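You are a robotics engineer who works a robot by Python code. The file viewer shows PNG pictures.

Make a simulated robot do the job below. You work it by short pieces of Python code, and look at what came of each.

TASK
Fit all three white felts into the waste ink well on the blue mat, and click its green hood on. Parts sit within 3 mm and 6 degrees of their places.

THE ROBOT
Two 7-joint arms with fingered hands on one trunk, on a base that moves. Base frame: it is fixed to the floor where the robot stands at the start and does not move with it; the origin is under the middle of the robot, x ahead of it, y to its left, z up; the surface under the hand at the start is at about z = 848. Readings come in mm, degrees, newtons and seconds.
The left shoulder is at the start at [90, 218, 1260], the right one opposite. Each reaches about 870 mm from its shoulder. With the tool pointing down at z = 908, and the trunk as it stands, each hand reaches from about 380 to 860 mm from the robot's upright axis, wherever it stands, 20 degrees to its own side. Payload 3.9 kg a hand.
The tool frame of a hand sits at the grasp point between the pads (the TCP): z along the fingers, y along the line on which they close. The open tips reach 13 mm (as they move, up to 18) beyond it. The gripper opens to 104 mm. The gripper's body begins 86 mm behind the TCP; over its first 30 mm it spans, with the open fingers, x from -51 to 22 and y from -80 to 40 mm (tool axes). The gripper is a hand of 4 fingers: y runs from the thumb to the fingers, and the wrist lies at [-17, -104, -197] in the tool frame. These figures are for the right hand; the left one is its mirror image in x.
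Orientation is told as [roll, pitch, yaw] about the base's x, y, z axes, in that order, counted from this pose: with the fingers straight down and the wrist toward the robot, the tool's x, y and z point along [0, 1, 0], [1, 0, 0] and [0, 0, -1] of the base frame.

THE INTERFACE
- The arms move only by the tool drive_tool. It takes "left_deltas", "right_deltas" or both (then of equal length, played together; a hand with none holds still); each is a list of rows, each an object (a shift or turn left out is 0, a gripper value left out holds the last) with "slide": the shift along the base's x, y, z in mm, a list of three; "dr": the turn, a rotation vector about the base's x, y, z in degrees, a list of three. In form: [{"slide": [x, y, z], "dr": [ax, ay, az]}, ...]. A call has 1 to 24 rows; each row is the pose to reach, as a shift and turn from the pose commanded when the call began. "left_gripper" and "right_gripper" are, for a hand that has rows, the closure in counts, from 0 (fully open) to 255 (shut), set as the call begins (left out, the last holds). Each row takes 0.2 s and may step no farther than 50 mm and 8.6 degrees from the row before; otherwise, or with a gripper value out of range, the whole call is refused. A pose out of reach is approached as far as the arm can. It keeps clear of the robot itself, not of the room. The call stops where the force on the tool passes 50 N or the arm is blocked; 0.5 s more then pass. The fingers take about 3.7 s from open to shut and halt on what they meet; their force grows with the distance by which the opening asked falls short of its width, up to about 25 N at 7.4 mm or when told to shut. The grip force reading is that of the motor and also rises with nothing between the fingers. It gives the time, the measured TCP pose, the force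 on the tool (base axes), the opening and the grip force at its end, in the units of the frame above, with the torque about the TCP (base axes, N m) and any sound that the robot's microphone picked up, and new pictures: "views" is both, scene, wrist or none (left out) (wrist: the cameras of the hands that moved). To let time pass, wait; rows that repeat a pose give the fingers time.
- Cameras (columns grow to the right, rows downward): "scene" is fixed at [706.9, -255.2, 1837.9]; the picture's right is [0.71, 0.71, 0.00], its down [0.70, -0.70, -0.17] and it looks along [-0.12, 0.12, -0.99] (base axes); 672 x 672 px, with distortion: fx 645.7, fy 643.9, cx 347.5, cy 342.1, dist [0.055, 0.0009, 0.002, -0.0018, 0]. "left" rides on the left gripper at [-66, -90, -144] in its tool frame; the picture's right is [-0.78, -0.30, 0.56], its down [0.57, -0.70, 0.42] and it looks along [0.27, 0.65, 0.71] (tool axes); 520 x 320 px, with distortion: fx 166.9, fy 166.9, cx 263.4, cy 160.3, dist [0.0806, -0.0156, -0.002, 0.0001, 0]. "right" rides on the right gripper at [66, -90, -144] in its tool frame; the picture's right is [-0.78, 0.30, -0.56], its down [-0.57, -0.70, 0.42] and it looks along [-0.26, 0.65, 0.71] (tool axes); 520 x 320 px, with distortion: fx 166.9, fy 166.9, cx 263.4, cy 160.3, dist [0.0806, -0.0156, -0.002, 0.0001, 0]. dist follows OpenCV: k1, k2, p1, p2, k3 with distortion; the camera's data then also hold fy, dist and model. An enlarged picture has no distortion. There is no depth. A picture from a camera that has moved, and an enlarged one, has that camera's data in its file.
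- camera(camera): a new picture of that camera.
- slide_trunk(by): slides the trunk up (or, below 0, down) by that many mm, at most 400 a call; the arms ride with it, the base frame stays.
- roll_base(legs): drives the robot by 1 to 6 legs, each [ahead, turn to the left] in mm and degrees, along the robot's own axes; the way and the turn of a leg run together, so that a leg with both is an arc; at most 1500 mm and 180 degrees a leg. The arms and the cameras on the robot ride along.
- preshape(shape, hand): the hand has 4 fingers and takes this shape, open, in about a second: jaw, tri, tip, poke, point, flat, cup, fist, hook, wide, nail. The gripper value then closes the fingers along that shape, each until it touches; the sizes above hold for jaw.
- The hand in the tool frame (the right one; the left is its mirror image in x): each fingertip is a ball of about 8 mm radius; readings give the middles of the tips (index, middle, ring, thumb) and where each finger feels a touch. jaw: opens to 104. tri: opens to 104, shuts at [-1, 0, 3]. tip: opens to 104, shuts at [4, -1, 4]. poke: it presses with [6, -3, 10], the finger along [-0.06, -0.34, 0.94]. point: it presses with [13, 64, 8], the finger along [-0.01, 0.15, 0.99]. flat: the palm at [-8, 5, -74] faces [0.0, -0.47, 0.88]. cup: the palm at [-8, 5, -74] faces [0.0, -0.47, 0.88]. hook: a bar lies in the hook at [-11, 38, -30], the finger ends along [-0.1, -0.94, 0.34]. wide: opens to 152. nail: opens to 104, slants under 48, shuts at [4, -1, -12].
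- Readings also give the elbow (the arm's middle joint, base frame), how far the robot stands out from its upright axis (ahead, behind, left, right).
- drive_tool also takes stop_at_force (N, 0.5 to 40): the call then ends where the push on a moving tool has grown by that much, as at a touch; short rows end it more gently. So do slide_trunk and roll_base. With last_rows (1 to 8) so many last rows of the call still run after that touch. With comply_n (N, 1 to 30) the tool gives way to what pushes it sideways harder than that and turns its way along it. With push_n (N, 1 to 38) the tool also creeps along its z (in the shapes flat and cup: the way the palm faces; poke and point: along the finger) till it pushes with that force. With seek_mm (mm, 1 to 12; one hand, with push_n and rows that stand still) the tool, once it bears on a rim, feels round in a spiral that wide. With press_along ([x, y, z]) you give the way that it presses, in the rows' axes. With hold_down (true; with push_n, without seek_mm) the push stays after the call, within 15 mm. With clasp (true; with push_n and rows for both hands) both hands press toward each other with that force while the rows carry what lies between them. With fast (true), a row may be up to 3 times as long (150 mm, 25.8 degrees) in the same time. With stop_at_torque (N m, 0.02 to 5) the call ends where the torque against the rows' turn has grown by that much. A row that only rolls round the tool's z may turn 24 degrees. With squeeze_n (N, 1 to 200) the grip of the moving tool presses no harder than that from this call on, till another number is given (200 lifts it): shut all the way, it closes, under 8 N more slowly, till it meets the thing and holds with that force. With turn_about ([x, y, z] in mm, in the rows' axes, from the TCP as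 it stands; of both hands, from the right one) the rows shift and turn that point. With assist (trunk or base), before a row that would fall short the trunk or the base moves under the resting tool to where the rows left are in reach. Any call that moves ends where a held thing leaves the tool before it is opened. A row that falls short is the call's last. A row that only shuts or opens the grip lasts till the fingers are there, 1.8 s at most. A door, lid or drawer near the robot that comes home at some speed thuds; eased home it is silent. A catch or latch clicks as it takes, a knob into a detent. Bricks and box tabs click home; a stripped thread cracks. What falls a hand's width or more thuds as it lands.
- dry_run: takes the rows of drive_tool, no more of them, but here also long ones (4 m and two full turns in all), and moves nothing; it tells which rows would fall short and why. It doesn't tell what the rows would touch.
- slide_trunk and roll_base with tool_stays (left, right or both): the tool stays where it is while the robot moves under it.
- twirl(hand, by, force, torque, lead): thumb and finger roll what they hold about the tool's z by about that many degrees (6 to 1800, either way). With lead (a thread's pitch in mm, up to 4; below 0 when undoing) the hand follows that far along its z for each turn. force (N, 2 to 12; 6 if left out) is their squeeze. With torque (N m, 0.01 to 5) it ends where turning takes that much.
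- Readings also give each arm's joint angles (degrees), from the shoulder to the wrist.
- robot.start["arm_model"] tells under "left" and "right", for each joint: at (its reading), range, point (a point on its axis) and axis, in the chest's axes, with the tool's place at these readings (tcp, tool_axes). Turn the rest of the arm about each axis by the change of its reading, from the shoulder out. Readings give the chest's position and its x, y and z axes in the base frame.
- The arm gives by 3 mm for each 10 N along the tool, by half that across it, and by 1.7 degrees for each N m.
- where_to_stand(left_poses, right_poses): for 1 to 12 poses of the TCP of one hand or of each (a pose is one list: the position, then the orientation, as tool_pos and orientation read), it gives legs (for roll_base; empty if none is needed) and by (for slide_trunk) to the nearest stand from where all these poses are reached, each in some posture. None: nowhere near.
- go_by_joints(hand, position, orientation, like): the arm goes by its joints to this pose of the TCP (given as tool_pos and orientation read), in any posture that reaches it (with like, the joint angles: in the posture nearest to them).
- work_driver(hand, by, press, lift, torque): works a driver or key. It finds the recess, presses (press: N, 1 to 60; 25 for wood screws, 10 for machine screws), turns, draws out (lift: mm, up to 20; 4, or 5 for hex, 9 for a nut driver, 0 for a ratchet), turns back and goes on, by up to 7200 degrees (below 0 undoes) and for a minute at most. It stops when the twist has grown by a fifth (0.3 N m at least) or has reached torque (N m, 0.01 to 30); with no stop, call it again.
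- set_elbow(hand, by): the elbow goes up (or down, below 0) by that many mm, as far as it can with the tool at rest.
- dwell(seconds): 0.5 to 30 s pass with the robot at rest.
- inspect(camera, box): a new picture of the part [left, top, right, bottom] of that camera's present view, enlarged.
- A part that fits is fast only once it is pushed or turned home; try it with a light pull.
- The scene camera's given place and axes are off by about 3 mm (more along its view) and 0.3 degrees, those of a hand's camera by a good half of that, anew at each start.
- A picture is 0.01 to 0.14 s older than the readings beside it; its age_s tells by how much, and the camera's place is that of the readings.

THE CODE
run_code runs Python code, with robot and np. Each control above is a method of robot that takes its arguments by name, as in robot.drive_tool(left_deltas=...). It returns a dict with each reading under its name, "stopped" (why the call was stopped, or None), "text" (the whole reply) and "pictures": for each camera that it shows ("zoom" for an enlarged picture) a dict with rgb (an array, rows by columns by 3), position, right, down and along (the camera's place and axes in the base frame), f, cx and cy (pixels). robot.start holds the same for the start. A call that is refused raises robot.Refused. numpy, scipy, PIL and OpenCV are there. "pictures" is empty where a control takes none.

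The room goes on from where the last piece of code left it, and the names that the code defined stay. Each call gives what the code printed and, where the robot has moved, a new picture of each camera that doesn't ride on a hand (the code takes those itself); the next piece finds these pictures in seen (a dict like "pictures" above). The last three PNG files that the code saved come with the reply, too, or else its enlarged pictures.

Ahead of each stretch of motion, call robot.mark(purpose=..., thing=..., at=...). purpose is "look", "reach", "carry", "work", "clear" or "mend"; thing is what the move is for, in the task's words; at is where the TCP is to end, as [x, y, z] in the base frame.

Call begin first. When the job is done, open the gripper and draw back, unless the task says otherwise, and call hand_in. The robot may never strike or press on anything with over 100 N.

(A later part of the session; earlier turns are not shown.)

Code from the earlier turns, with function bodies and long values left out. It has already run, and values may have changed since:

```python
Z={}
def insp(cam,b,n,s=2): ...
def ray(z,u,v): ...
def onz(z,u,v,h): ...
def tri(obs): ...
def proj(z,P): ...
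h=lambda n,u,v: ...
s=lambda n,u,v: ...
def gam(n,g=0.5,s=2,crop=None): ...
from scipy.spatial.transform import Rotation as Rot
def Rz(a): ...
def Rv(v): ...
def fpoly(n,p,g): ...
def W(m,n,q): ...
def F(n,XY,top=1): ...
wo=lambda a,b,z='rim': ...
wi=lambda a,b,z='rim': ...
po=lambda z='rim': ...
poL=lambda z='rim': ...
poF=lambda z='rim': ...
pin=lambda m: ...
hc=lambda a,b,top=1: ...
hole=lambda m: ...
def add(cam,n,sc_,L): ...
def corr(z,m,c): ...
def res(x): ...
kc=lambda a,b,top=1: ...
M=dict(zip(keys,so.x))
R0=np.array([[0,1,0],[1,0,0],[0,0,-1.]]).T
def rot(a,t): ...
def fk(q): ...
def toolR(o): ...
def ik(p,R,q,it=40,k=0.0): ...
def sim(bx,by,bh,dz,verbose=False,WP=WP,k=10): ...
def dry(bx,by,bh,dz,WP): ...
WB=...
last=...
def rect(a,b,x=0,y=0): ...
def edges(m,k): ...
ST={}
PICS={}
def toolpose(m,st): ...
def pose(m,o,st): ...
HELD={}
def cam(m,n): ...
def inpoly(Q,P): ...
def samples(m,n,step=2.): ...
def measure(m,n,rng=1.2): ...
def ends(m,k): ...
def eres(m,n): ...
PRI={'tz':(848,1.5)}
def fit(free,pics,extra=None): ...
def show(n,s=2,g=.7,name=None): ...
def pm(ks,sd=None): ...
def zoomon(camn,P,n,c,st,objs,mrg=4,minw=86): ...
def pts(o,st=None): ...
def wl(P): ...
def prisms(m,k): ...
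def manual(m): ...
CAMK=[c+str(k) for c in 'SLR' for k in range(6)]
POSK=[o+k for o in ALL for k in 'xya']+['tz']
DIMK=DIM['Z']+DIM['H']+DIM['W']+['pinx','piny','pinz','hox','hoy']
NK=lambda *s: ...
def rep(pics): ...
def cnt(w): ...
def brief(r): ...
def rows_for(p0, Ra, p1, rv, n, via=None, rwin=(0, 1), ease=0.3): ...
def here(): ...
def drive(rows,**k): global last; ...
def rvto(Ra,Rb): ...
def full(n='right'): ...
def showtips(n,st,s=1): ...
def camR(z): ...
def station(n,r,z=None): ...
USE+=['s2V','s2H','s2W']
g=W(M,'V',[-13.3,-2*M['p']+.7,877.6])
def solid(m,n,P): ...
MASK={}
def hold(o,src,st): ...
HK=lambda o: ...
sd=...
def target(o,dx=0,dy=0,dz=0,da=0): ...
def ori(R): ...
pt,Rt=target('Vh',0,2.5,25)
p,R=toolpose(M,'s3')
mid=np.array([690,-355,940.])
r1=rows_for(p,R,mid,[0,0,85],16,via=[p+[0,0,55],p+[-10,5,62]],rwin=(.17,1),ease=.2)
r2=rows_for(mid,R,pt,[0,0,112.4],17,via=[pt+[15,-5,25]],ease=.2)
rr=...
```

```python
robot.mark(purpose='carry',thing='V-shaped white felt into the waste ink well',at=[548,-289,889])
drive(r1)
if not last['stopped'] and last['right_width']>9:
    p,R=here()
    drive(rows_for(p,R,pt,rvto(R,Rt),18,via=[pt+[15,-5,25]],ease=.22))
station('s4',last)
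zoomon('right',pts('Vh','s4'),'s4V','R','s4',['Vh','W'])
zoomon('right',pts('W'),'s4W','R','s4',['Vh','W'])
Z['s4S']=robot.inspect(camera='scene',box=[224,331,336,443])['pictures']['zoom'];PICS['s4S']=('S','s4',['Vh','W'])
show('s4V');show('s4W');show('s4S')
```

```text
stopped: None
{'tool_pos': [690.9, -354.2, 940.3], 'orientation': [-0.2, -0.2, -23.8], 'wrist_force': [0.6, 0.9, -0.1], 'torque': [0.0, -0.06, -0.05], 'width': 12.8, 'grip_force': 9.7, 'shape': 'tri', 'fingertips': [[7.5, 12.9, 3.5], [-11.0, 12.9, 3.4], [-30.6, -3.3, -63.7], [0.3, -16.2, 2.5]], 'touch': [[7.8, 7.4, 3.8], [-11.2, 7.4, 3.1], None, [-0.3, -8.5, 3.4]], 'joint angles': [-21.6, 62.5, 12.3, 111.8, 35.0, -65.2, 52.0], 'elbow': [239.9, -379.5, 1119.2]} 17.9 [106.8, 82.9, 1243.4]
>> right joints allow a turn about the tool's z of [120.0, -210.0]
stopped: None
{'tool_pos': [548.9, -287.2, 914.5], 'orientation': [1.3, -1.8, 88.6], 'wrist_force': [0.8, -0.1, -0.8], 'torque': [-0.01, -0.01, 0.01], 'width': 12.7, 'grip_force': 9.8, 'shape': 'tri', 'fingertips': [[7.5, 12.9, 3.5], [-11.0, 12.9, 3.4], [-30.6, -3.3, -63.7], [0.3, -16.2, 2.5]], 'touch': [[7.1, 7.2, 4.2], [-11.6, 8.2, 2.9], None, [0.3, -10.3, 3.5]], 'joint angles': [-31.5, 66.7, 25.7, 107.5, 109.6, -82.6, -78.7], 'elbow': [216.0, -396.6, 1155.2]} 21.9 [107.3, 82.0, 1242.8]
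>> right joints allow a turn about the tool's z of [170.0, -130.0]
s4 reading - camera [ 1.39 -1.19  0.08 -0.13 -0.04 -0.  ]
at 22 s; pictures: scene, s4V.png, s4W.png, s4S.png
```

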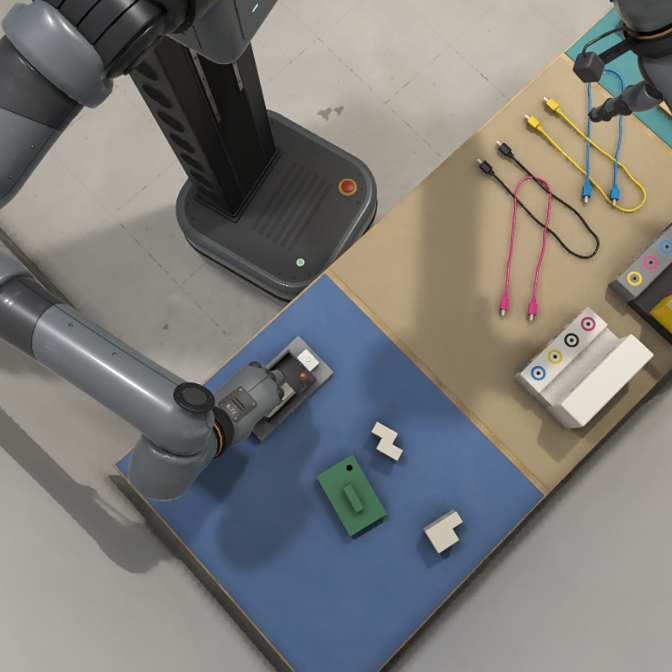

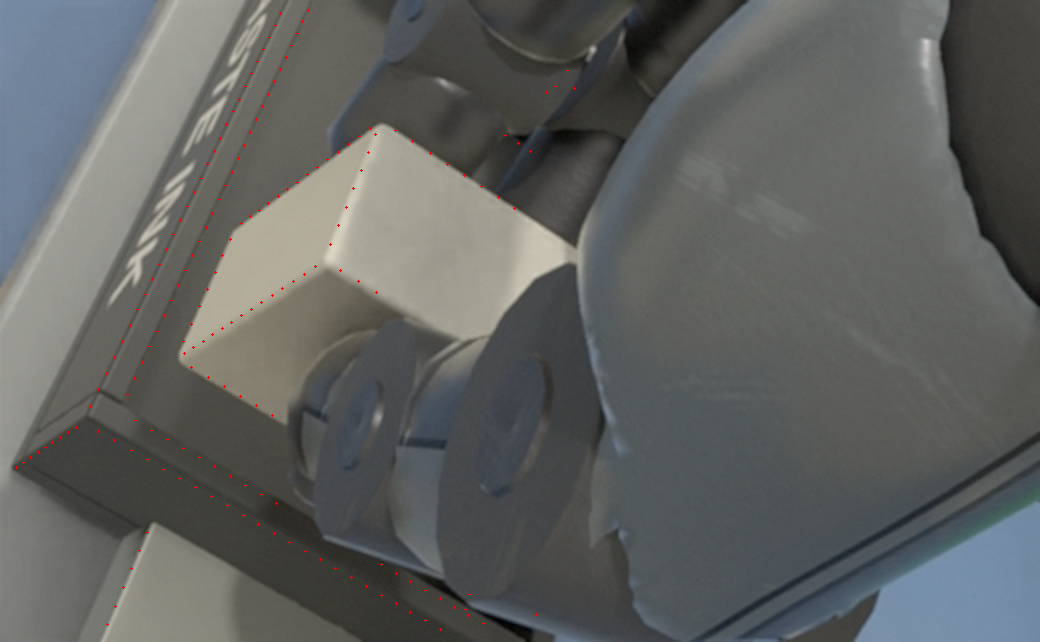

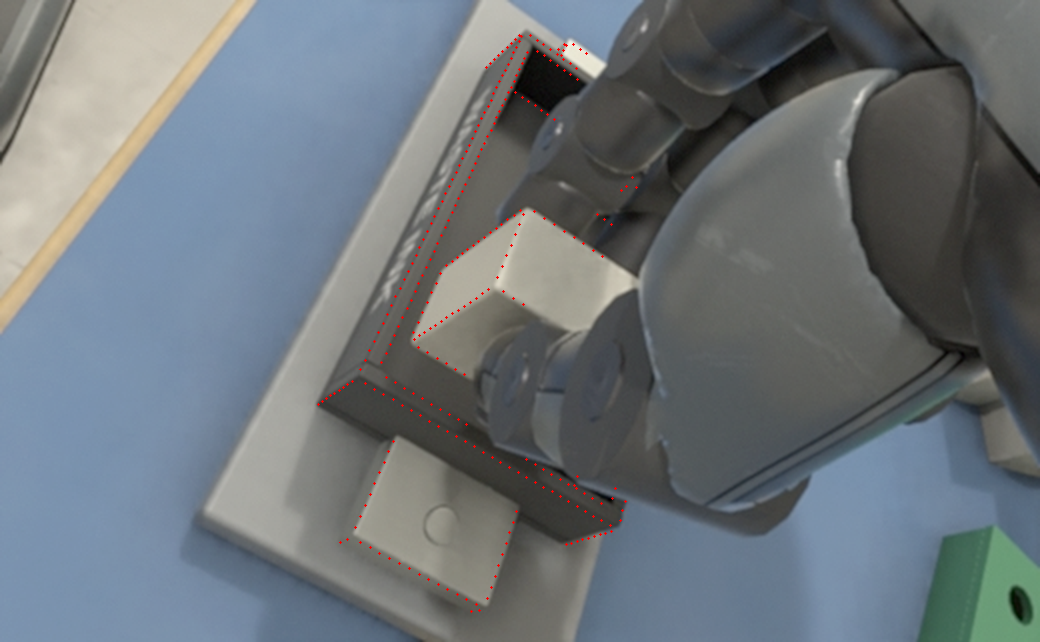

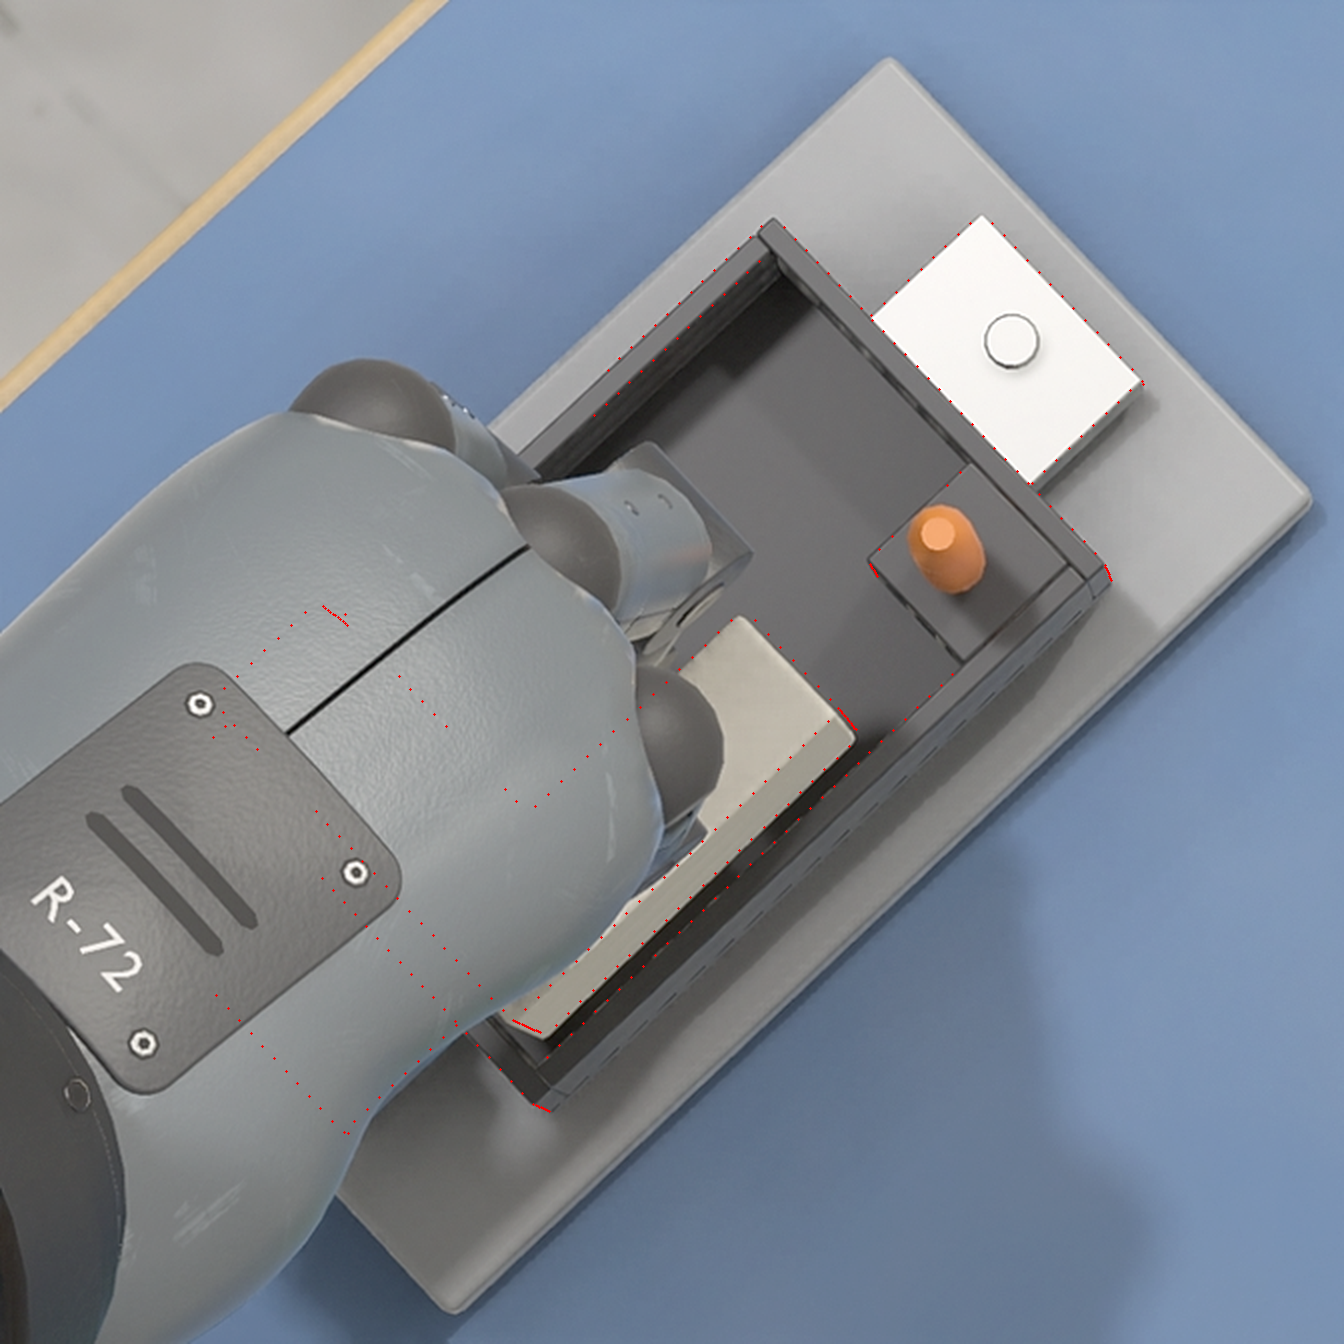

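```python
hold('Vh2','Vh','s4')
for n in['s4V','s4W']: PICS[n]=('R','s4',['Vh2','W'])
PICS['s4S']=('S','s4',['Vh2','W'])
MASK['s4V']=[[(0,0),(370,0),(330,120),(390,100),(575,235),(565,265),(470,325),(330,320),(280,420),(310,545),(440,600),(470,641),(0,641)]]
MASK['s4W']=[[(0,0),(620,0),(600,75),(545,110),(495,210),(535,195),(635,270),(590,320),(490,330),(470,400),(490,450),(630,510),(640,641),(0,641)]]
MASK['s4S']=[[(545,450),(780,180),(1000,180),(1200,400),(1150,620),(550,1150),(470,1030),(520,1005),(710,850),(730,720),(690,650),(770,560),(660,430)]]
zoomon('right',pts('H'),'s4H','R','s4',['H']);show('s4H')
new=['s4V','s4W','s4S']
for rg in(1.3,.7):
    for n in new: measure(M,n,rg)
    sd=fit(NK('s4')+HK('Vh2'),new)
USE+=['s3H','s3V','s3S']+new
STN=['s0','s1','s2','s3','s4'];HN=['Vh','Vh2']
sd=fit(CAMK+POSK+DIMK+NK(*STN)+sum([HK(o) for o in HN],[]),USE,manual)
pm(CAMK+POSK+DIMK+NK('s4')+HK('Vh2'),sd);rep(new)
def inwell(o,st):
    p,R=pose(M,o,st);print(o,'in well frame',wl(p),Rot.from_matrix(Rz(M['Wa']).T@R).as_euler('xyz',degrees=True))
    Q=prisms(M,o[0])[0][0]
    for q in Q: print('   ',q,wl(R@[*q,0]+p))
inwell('Vh2','s4');print(M['WW']-M['t'],M['WL']-M['ty'])
p,R=toolpose(M,'s4');print(p,ori(R));pt,Rt=target('Vh2',0,2,0);print(pt,ori(Rt))
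show('s4W');show('s4S')
```

```text
{'S0': (-3.05, 1.25), 'S1': (-0.7, 1.41), 'S2': (-1.55, 1.17), 'S3': (0.2, 0.08), 'S4': (-0.02, 0.07), 'S5': (0.04, 0.08), 'L0': (2.01, 0.54), 'L1': (-2.29, 0.5), 'L2': (-2.21, 0.8), 'L3': (-0.0, 0.03), 'L4': (0.01, 0.04), 'L5': (0.02, 0.08), 'R0': (-0.75, 0.37), 'R1': (-0.73, 0.4), 'R2': (-1.38, 0.74), 'R3': (-0.21, 0.05), 'R4': (0.0, 0.05), 'R5': (-0.01, 0.08), 'Wx': (561.19, 0.27), 'Wy': (-254.44, 0.28), 'Wa': (-1.2, 0.08), 'Zx': (739.57, 0.31), 'Zy': (-224.44, 0.3), 'Za': (15.86, 0.11), 'Px': (890.85, 0.41), 'Py': (-231.06, 0.43), 'Pa': (-13.53, 0.13), 'Vx': (770.39, 0.31), 'Vy': (-433.73, 0.31), 'Va': (161.4, 0.12), 'Hx': (750.12, 0.28), 'Hy': (-290.05, 0.28), 'Ha': (75.38, 0.09), 'tz': (848.02, 0.75), 'p': (17.95, 0.03), 'g': (0.42, 0.03), 'H': (31.68, 0.1), 'HW': (31.0, 0.04), 'HL': (48.94, 0.07), 'HH': (17.8, 0.11), 'kW': (6.0, 0.07), 'kL': (19.69, 0.16), 'kx': (0.36, 0.08), 'ky': (-5.4, 0.17), 'kH': (10.04, 0.31), 'WW': (30.42, 0.04), 'WL': (48.36, 0.06), 't': (3.16, 0.04), 'ty': (3.23, 0.04), 'plate': (856.87, 0.83), 'rim': (877.72, 0.75), 'flo': (860.62, 0.77), 'pox': (9.5, 0.06), 'poy': (27.2, 0.07), 'tabw': (14.86, 0.05), 'tabl': (68.45, 0.08), 'tabz': (863.98, 0.76), 'pinx': (17.02, 0.12), 'piny': (35.04, 0.14), 'pinz': (906.18, 0.82), 'hox': (16.9, 0.16), 'hoy': (34.96, 0.19), 'ns4_0': (0.96, 0.35), 'ns4_1': (-0.73, 0.35), 'ns4_2': (-0.25, 0.29), 'ns4_3': (-0.06, 0.05), 'ns4_4': (0.0, 0.06), 'ns4_5': (0.01, 0.05), 'Vh2_0': (-0.06, 0.27), 'Vh2_1': (-0.57, 0.3), 'Vh2_2': (-0.21, 0.74), 'Vh2_3': (0.06, 0.24), 'Vh2_4': (0.19, 0.23), 'Vh2_5': (-0.41, 0.15)}
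{'s4V': {'Vh2': (64, 0.04), 'W': (103, 0.13)}, 's4W': {'Vh2': (63, 0.07), 'W': (183, 0.09)}, 's4S': {'Vh2': (64, 0.04), 'W': (154, 0.11)}}
Vh2 in well frame [ -0.38   2.31 886.21] [0.02 0.42 0.67]
    [-26.5  -27.35] [-26.57 -25.35 886.39]
    [-26.5  -44.45] [-26.37 -42.45 886.39]
    [ 26.5  -44.45] [ 26.63 -41.83 886.  ]
    [26.5   8.55] [ 26.02  11.17 886.02]
    [9.4  8.55] [  8.91  10.97 886.15]
    [  9.4  -27.35] [  9.33 -24.93 886.13]
27.259395976976077 45.13547777677387
[ 548.47 -286.74  914.17] [ 1.35 -1.87 88.61]
[ 548.24 -286.9   888.49] [ 0.93 -1.86 87.96]
at 22 s; pictures: s4H.png, s4W.png, s4S.png
```

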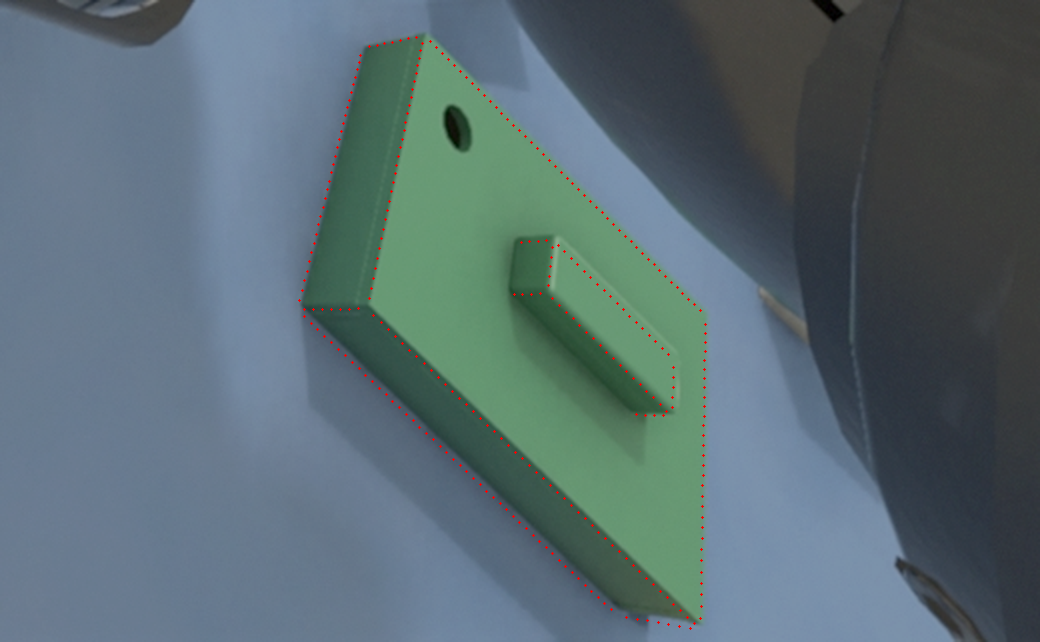

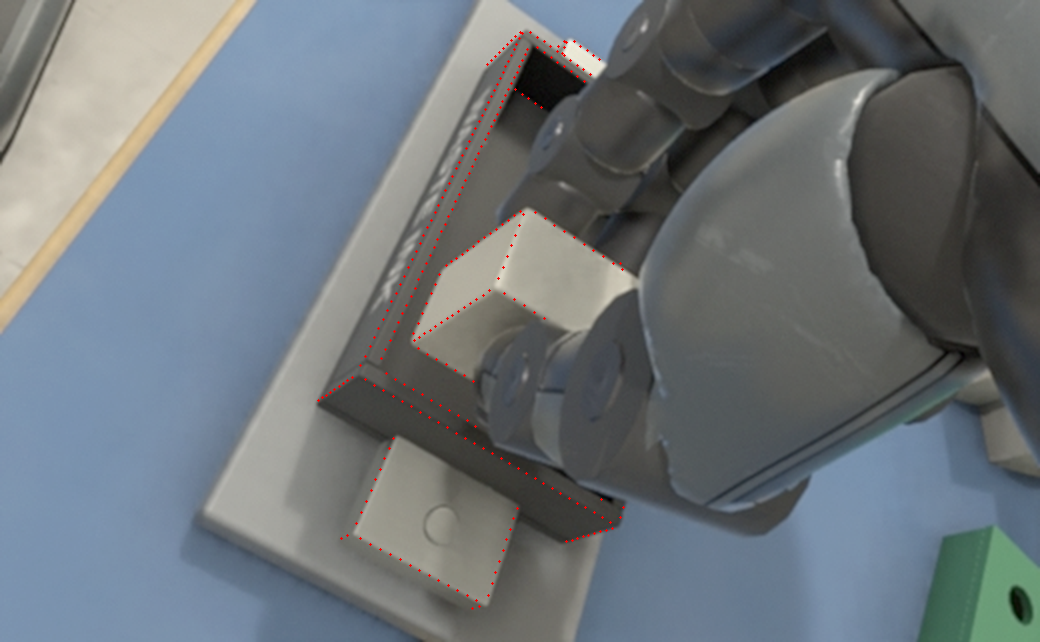

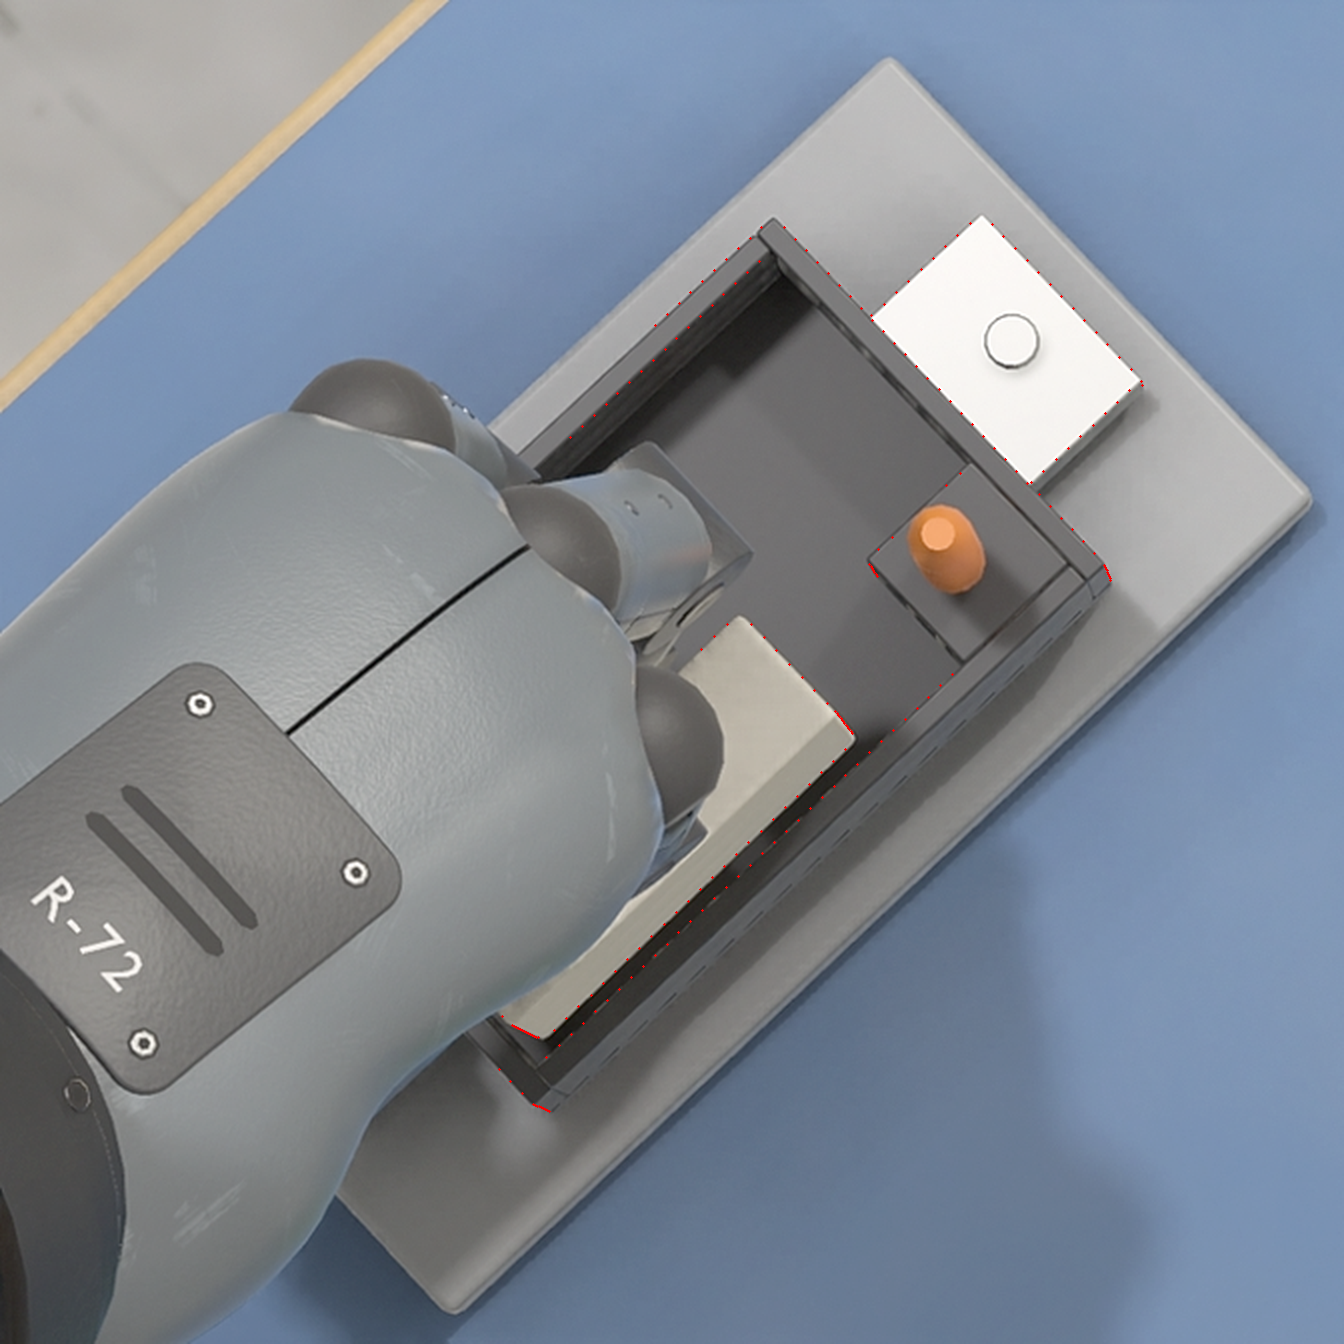

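```python
def path(o,st,L):
    p,R=toolpose(M,st);rows=[]
    for a in L:
        pt,Rt=target(o,*a);rows.append({'slide':(pt-p).round(3).tolist(),'dr':rvto(R,Rt).round(3).tolist()})
    return rows
rows=path('Vh2','s4',[(0,2,23),(0,2,20),(0,2,18),(0,2,16),(0,2,14),(0,1.8,11),(0,1.2,8),(.1,.3,5),(.2,-.5,3),(.3,-.9,1.5),(.3,-.9,.5),(.3,-.9,-.3)])
drive(rows,stop_at_force=4)
station('s5',last)
hold('Vh3','Vh2','s5')
zoomon('right',pts('W'),'s5W','R','s5',['Vh3','W'])
Z['s5S']=robot.inspect(camera='scene',box=[224,331,336,443])['pictures']['zoom'];PICS['s5S']=('S','s5',['Vh3','W'])
show('s5W');show('s5S');inwell('Vh3','s5')
```

```text
stopped: None
{'tool_pos': [549.6, -290.7, 888.4], 'orientation': [1.3, -1.7, 88.1], 'wrist_force': [-0.3, 0.6, 3.0], 'torque': [-0.05, 0.02, -0.03], 'width': 12.8, 'grip_force': 10.1, 'shape': 'tri', 'fingertips': [[7.5, 12.9, 3.5], [-10.7, 14.1, 3.1], [-30.6, -3.3, -63.7], [-0.4, -15.7, 1.1]], 'touch': [[7.9, 6.6, 4.0], [-11.2, 8.4, 3.0], None, [0.2, -10.1, 3.9]], 'joint angles': [-29.9, 65.4, 22.0, 105.2, 107.7, -81.0, -80.8], 'elbow': [222.5, -391.5, 1146.0]} 24.6 [106.2, 83.0, 1242.2]
>> right joints allow a turn about the tool's z of [210.0, -130.0]
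s5 reading - camera [ 0.4  -0.62 -0.06 -0.15 -0.06  0.08]
Vh3 in well frame [  0.96  -1.48 860.42] [-0.08  0.4   0.12]
    [-26.5  -27.35] [-25.48 -28.88 860.64]
    [-26.5  -44.45] [-25.45 -45.99 860.66]
    [ 26.5  -44.45] [ 27.56 -45.88 860.29]
    [26.5   8.55] [ 27.45   7.13 860.22]
    [9.4  8.55] [ 10.34   7.09 860.34]
    [  9.4  -27.35] [ 10.42 -28.81 860.39]
at 25 s; pictures: scene, s5W.png, s5S.png
```

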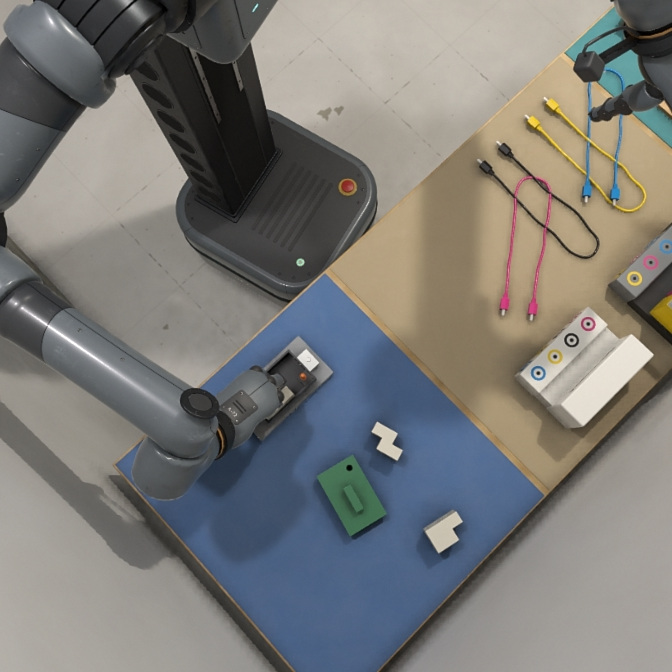

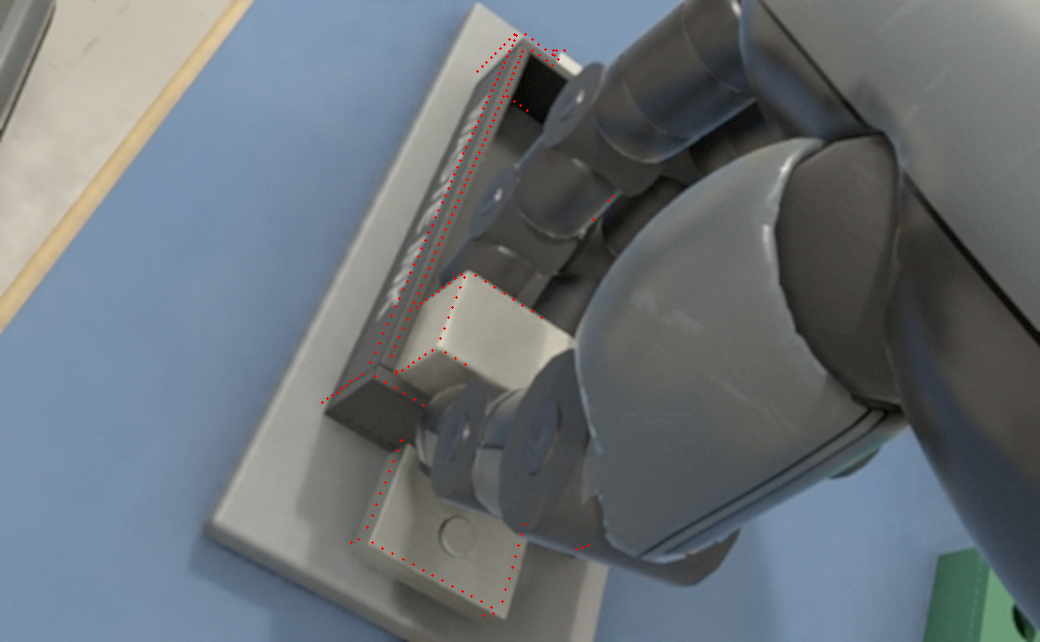

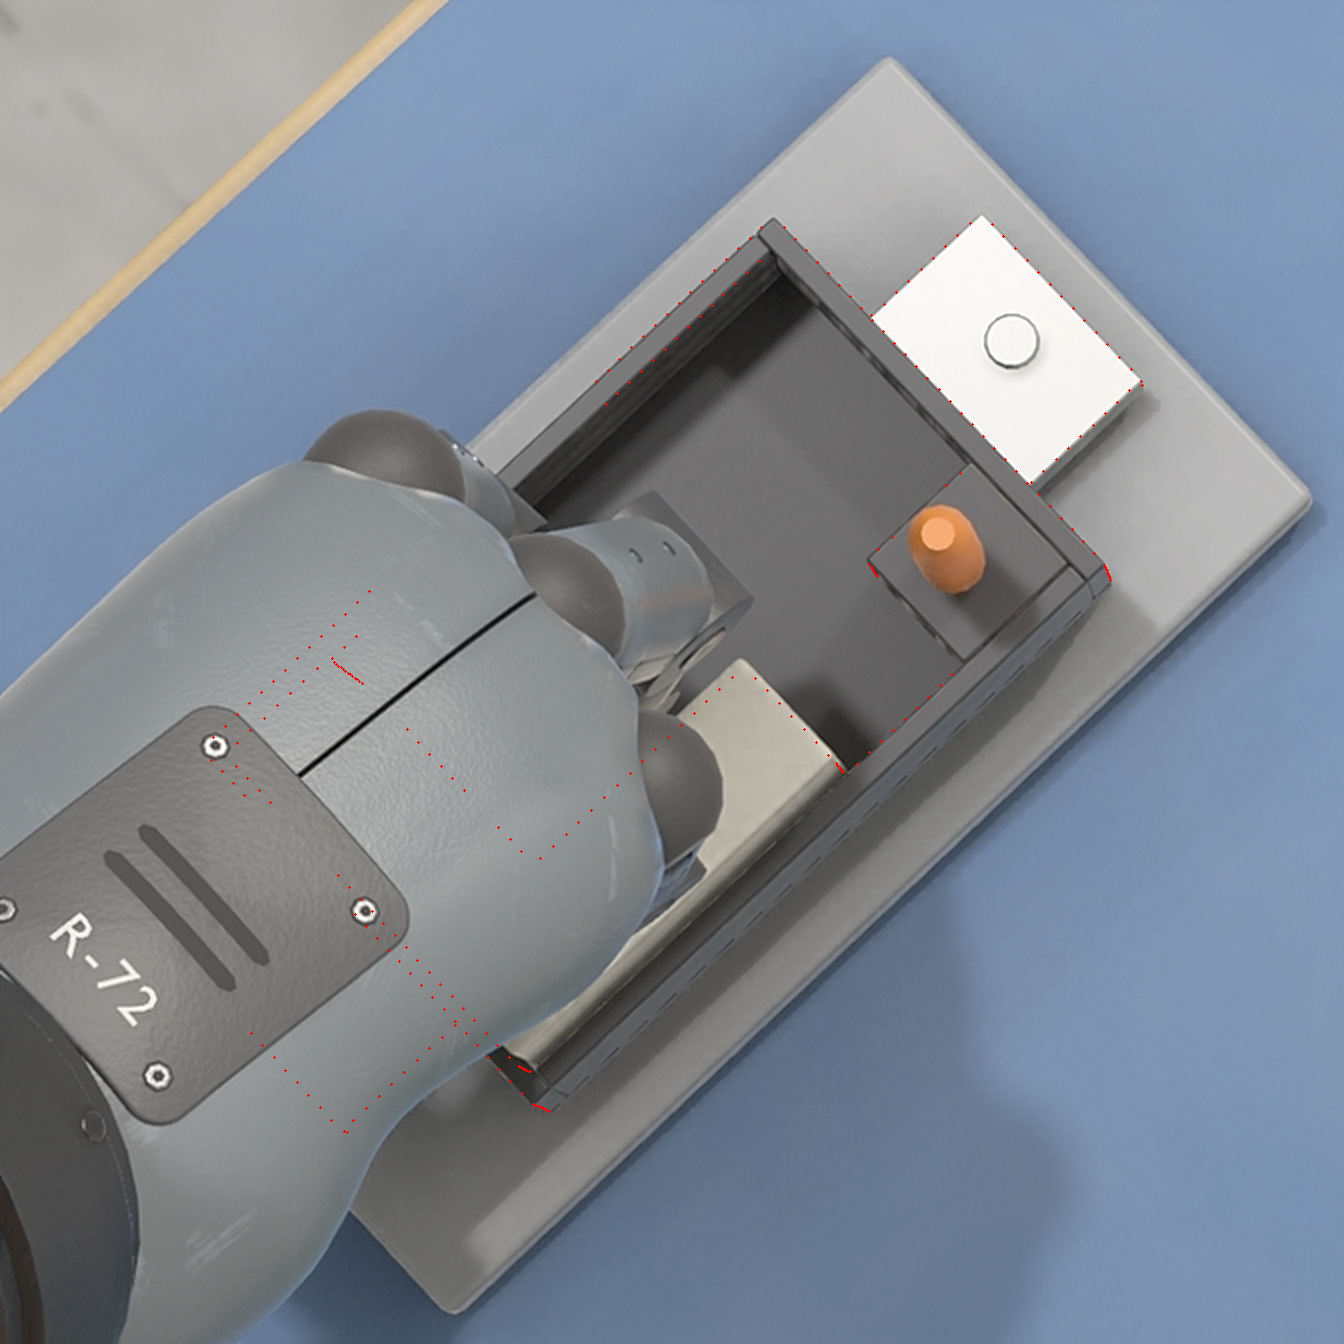

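```python
p,R=toolpose(M,'s5');p=target('Vh2',.3,-.9,-.3)[0]
robot.mark(purpose='clear',thing='V-shaped white felt',at=[549,-290,915])
drive([{}],right_gripper=cnt(29))
drive(rows_for(p,R,p+[0,0,26],[0,0,0],3));p=p+[0,0,26]
gZ=W(M,'Z',[-5.45,1.5*M['p']+.7,905]);print(gZ)
robot.mark(purpose='reach',thing='Z-shaped white felt',at=[*gZ[:2].round(1),878])
drive(rows_for(p,R,gZ,rvto(R,toolR([0,0,M['Za']+90])),12,via=[p+[10,0,35],gZ+[-10,-5,45]]),right_gripper=cnt(53))
station('s6',last)
zoomon('right',pts('Z'),'s6Z','R','s6',['Z']);show('s6Z');showtips('s6Z','s6')
zoomon('right',pts('H'),'s6H','R','s6',['H']);show('s6H')
M.update(Vwx=.3,Vwy=-.7,Vwa=0,Vwz=0)
Z['s6S']=robot.inspect(camera='scene',box=[224,331,336,443])['pictures']['zoom'];PICS['s6S']=('S',None,['Vw','W']);show('s6S')
```

```text
stopped: None
{'tool_pos': [549.8, -290.4, 886.0], 'orientation': [1.4, -1.7, 88.1], 'wrist_force': [0.4, -0.8, -0.4], 'mean force': [-0.19, 0.07, 1.31], 'torque': [0.0, 0.01, -0.01], 'width': 29.9, 'grip_force': 0.0, 'shape': 'tri', 'fingertips': [[8.7, 22.0, 4.6], [-11.3, 21.9, 4.5], [-29.8, -7.0, -55.3], [-0.3, -24.5, 3.3]], 'joint angles': [-29.9, 65.4, 21.9, 105.2, 107.6, -81.0, -80.8], 'elbow': [218.0, -394.0, 1143.7]} 26.0 [106.6, 82.5, 1242.2]
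>> right joints allow a turn about the tool's z of [210.0, -130.0]
stopped: None
{'tool_pos': [548.4, -290.3, 912.7], 'orientation': [1.3, -1.7, 88.1], 'wrist_force': [-0.8, 0.1, 0.3], 'torque': [0.02, -0.01, 0.0], 'width': 29.9, 'grip_force': 0.1, 'shape': 'tri', 'fingertips': [[8.7, 22.0, 4.6], [-11.3, 21.9, 4.5], [-30.0, -6.6, -53.9], [-0.3, -24.5, 3.3]], 'joint angles': [-32.0, 66.7, 26.0, 107.2, 109.7, -82.4, -79.0], 'elbow': [217.5, -393.4, 1155.0]} 26.9 [106.2, 82.8, 1243.8]
>> right joints allow a turn about the tool's z of [170.0, -130.0]
[ 726.78 -199.35  905.  ]
stopped: None
{'tool_pos': [726.8, -200.5, 905.1], 'orientation': [-0.5, 0.2, 105.6], 'wrist_force': [-0.3, 1.2, 0.1], 'torque': [-0.02, 0.02, -0.01], 'width': 51.7, 'grip_force': 0.0, 'shape': 'tri', 'fingertips': [[10.1, 33.9, 4.3], [-11.4, 34.4, 4.4], [-30.0, -6.6, -53.9], [-0.1, -34.7, 3.0]], 'joint angles': [26.9, 59.6, -14.9, 72.7, 98.7, -93.6, -88.4], 'elbow': [419.4, -311.2, 1126.2]} 29.8 [107.7, 81.7, 1242.9]
>> right joints allow a turn about the tool's z of [190.0, -100.0]
s6 reading - camera [-0.04 -1.5  -0.44 -0.24  0.04  0.23]
at 30 s; pictures: scene, s6Z.png, s6H.png, s6S.png
```

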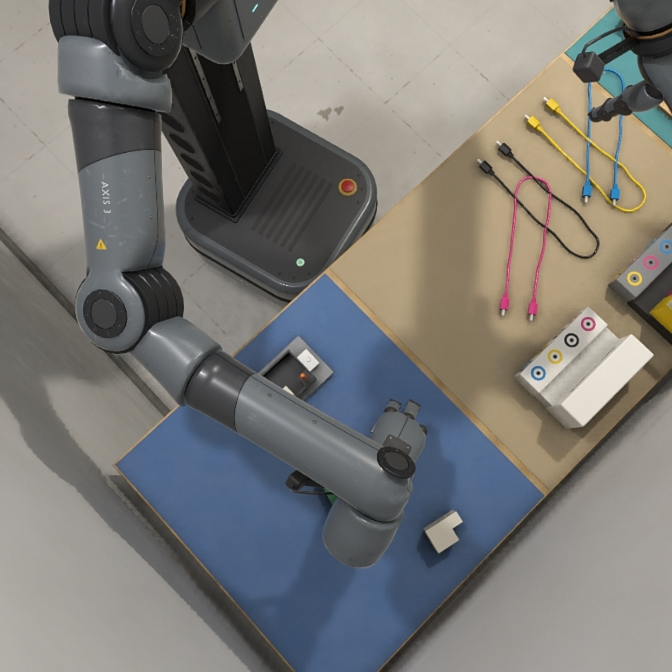

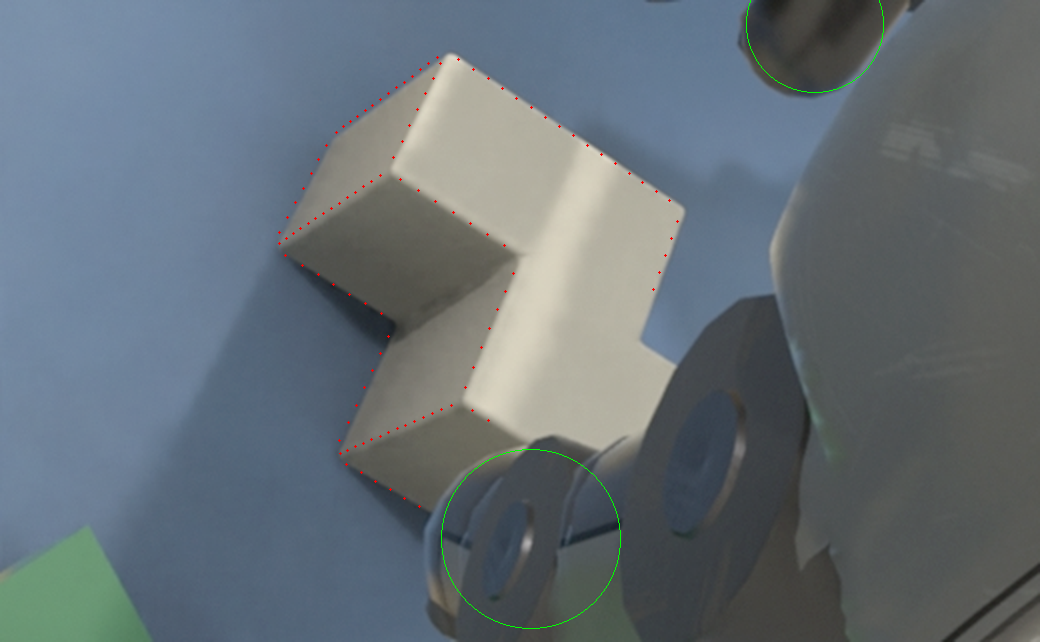

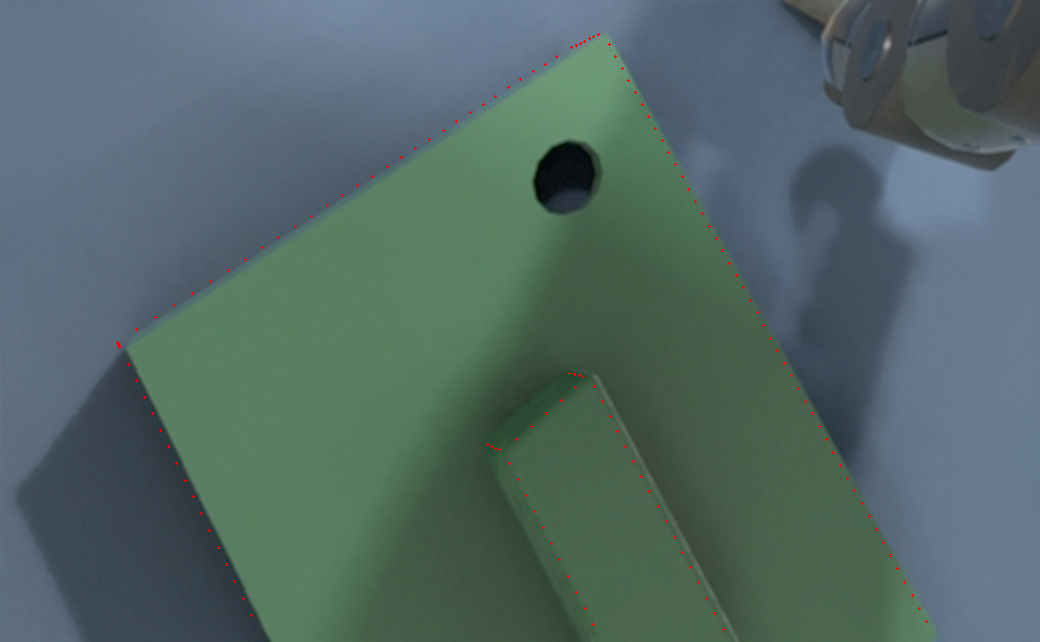

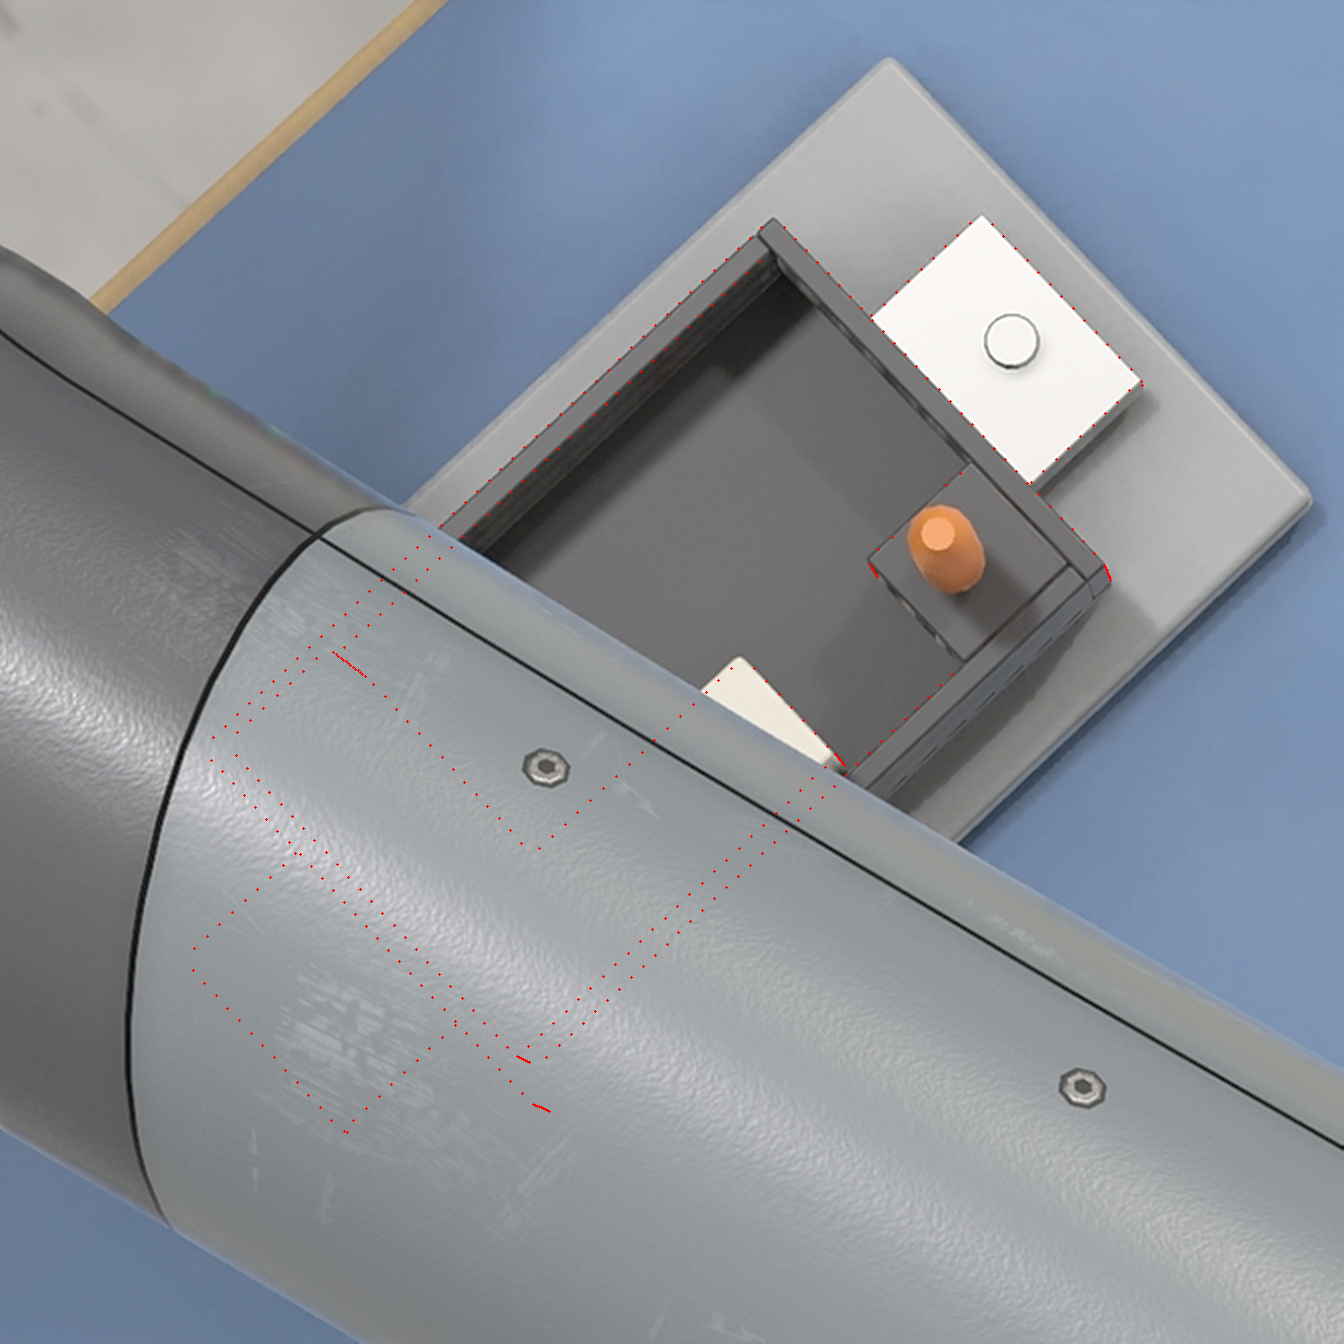

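```python
def local(free,pics,rgs=(1.5,.7)):
    for rg in rgs:
        for n in pics: measure(M,n,rg)
        sd=fit(free,pics)
    pm(free,sd);rep(pics)
local(NK('s6'),['s6Z','s6H'])
p,R=toolpose(M,'s6');g=W(M,'Z',[-5.45,1.5*M['p']+.7,878.4]);print(p,g)
drive(rows_for(p,R,g,rvto(R,toolR([0,0,M['Za']+90])),6,via=[g+[0,0,12]]),stop_at_force=5)
if not last['stopped']:
    drive([{}],right_gripper=255,squeeze_n=10)
station('s7',last);hold('Zh','Z','s7')
zoomon('right',pts('Z'),'s7Z','R','s7',['Zh'])
zoomon('right',pts('H'),'s7H','R','s7',['H'])
local(NK('s7'),['s7H'],(2,.7));hold('Zh','Z','s7')
show('s7Z',name='before');local(HK('Zh'),['s7Z']);show('s7Z');showtips('s7Z','s7')
```

```text
{'ns6_0': (-0.44, 0.07), 'ns6_1': (-1.1, 0.07), 'ns6_2': (-0.24, 0.14), 'ns6_3': (-0.11, 0.06), 'ns6_4': (0.03, 0.06), 'ns6_5': (0.08, 0.04)}
{'s6Z': {'Z': (113, 0.1)}, 's6H': {'H': (112, 0.04)}}
[ 726.4 -200.1  905.3] [ 726.78 -199.35  878.4 ]
stopped: None
{'tool_pos': [727.6, -198.8, 876.7], 'orientation': [0.3, -0.2, 105.9], 'wrist_force': [0.5, 0.4, -0.6], 'torque': [0.01, 0.0, -0.01], 'width': 51.7, 'grip_force': 0.1, 'shape': 'tri', 'fingertips': [[10.1, 33.9, 4.3], [-11.4, 34.4, 4.4], [-30.0, -6.6, -53.9], [-0.1, -34.7, 3.0]], 'joint angles': [28.1, 57.0, -16.8, 68.1, 96.9, -93.1, -91.5], 'elbow': [424.7, -298.9, 1119.4]} 31.6 [107.8, 81.8, 1242.9]
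>> right joints allow a turn about the tool's z of [290.0, -100.0]
stopped: None
{'tool_pos': [727.7, -198.9, 876.8], 'orientation': [0.3, -0.2, 105.9], 'wrist_force': [-0.9, -0.8, 1.2], 'mean force': [0.09, -0.01, 0.12], 'torque': [0.01, 0.02, 0.01], 'width': 29.0, 'grip_force': 9.7, 'shape': 'tri', 'fingertips': [[9.1, 21.1, 4.4], [-10.5, 21.5, 4.2], [-29.2, -6.7, -59.0], [-1.4, -25.5, 3.4]], 'touch': [[7.9, 14.8, 4.2], [-11.5, 16.0, 3.7], None, [-1.3, -20.5, 3.3]], 'joint angles': [28.1, 57.0, -16.8, 68.1, 97.0, -93.1, -91.5], 'elbow': [422.8, -298.3, 1119.1]} 33.2 [107.9, 81.9, 1242.9]
>> right joints allow a turn about the tool's z of [290.0, -100.0]
s7 reading - camera [ 0.76 -0.26 -1.9  -0.08  0.14  0.01]
{'ns7_0': (-0.08, 0.11), 'ns7_1': (-1.21, 0.07), 'ns7_2': (-0.69, 0.21), 'ns7_3': (-0.04, 0.06), 'ns7_4': (0.07, 0.06), 'ns7_5': (0.01, 0.05)}
{'s7H': {'H': (124, 0.08)}}
{'Zh_0': (-0.0, 0.3), 'Zh_1': (-1.78, 0.62), 'Zh_2': (-0.19, 0.74), 'Zh_3': (0.89, 0.61), 'Zh_4': (-0.31, 0.39), 'Zh_5': (-1.41, 0.37)}
{'s7Z': {'Zh': (89, 0.05)}}
at 33 s; pictures: scene, before.png, s7Z.png
```

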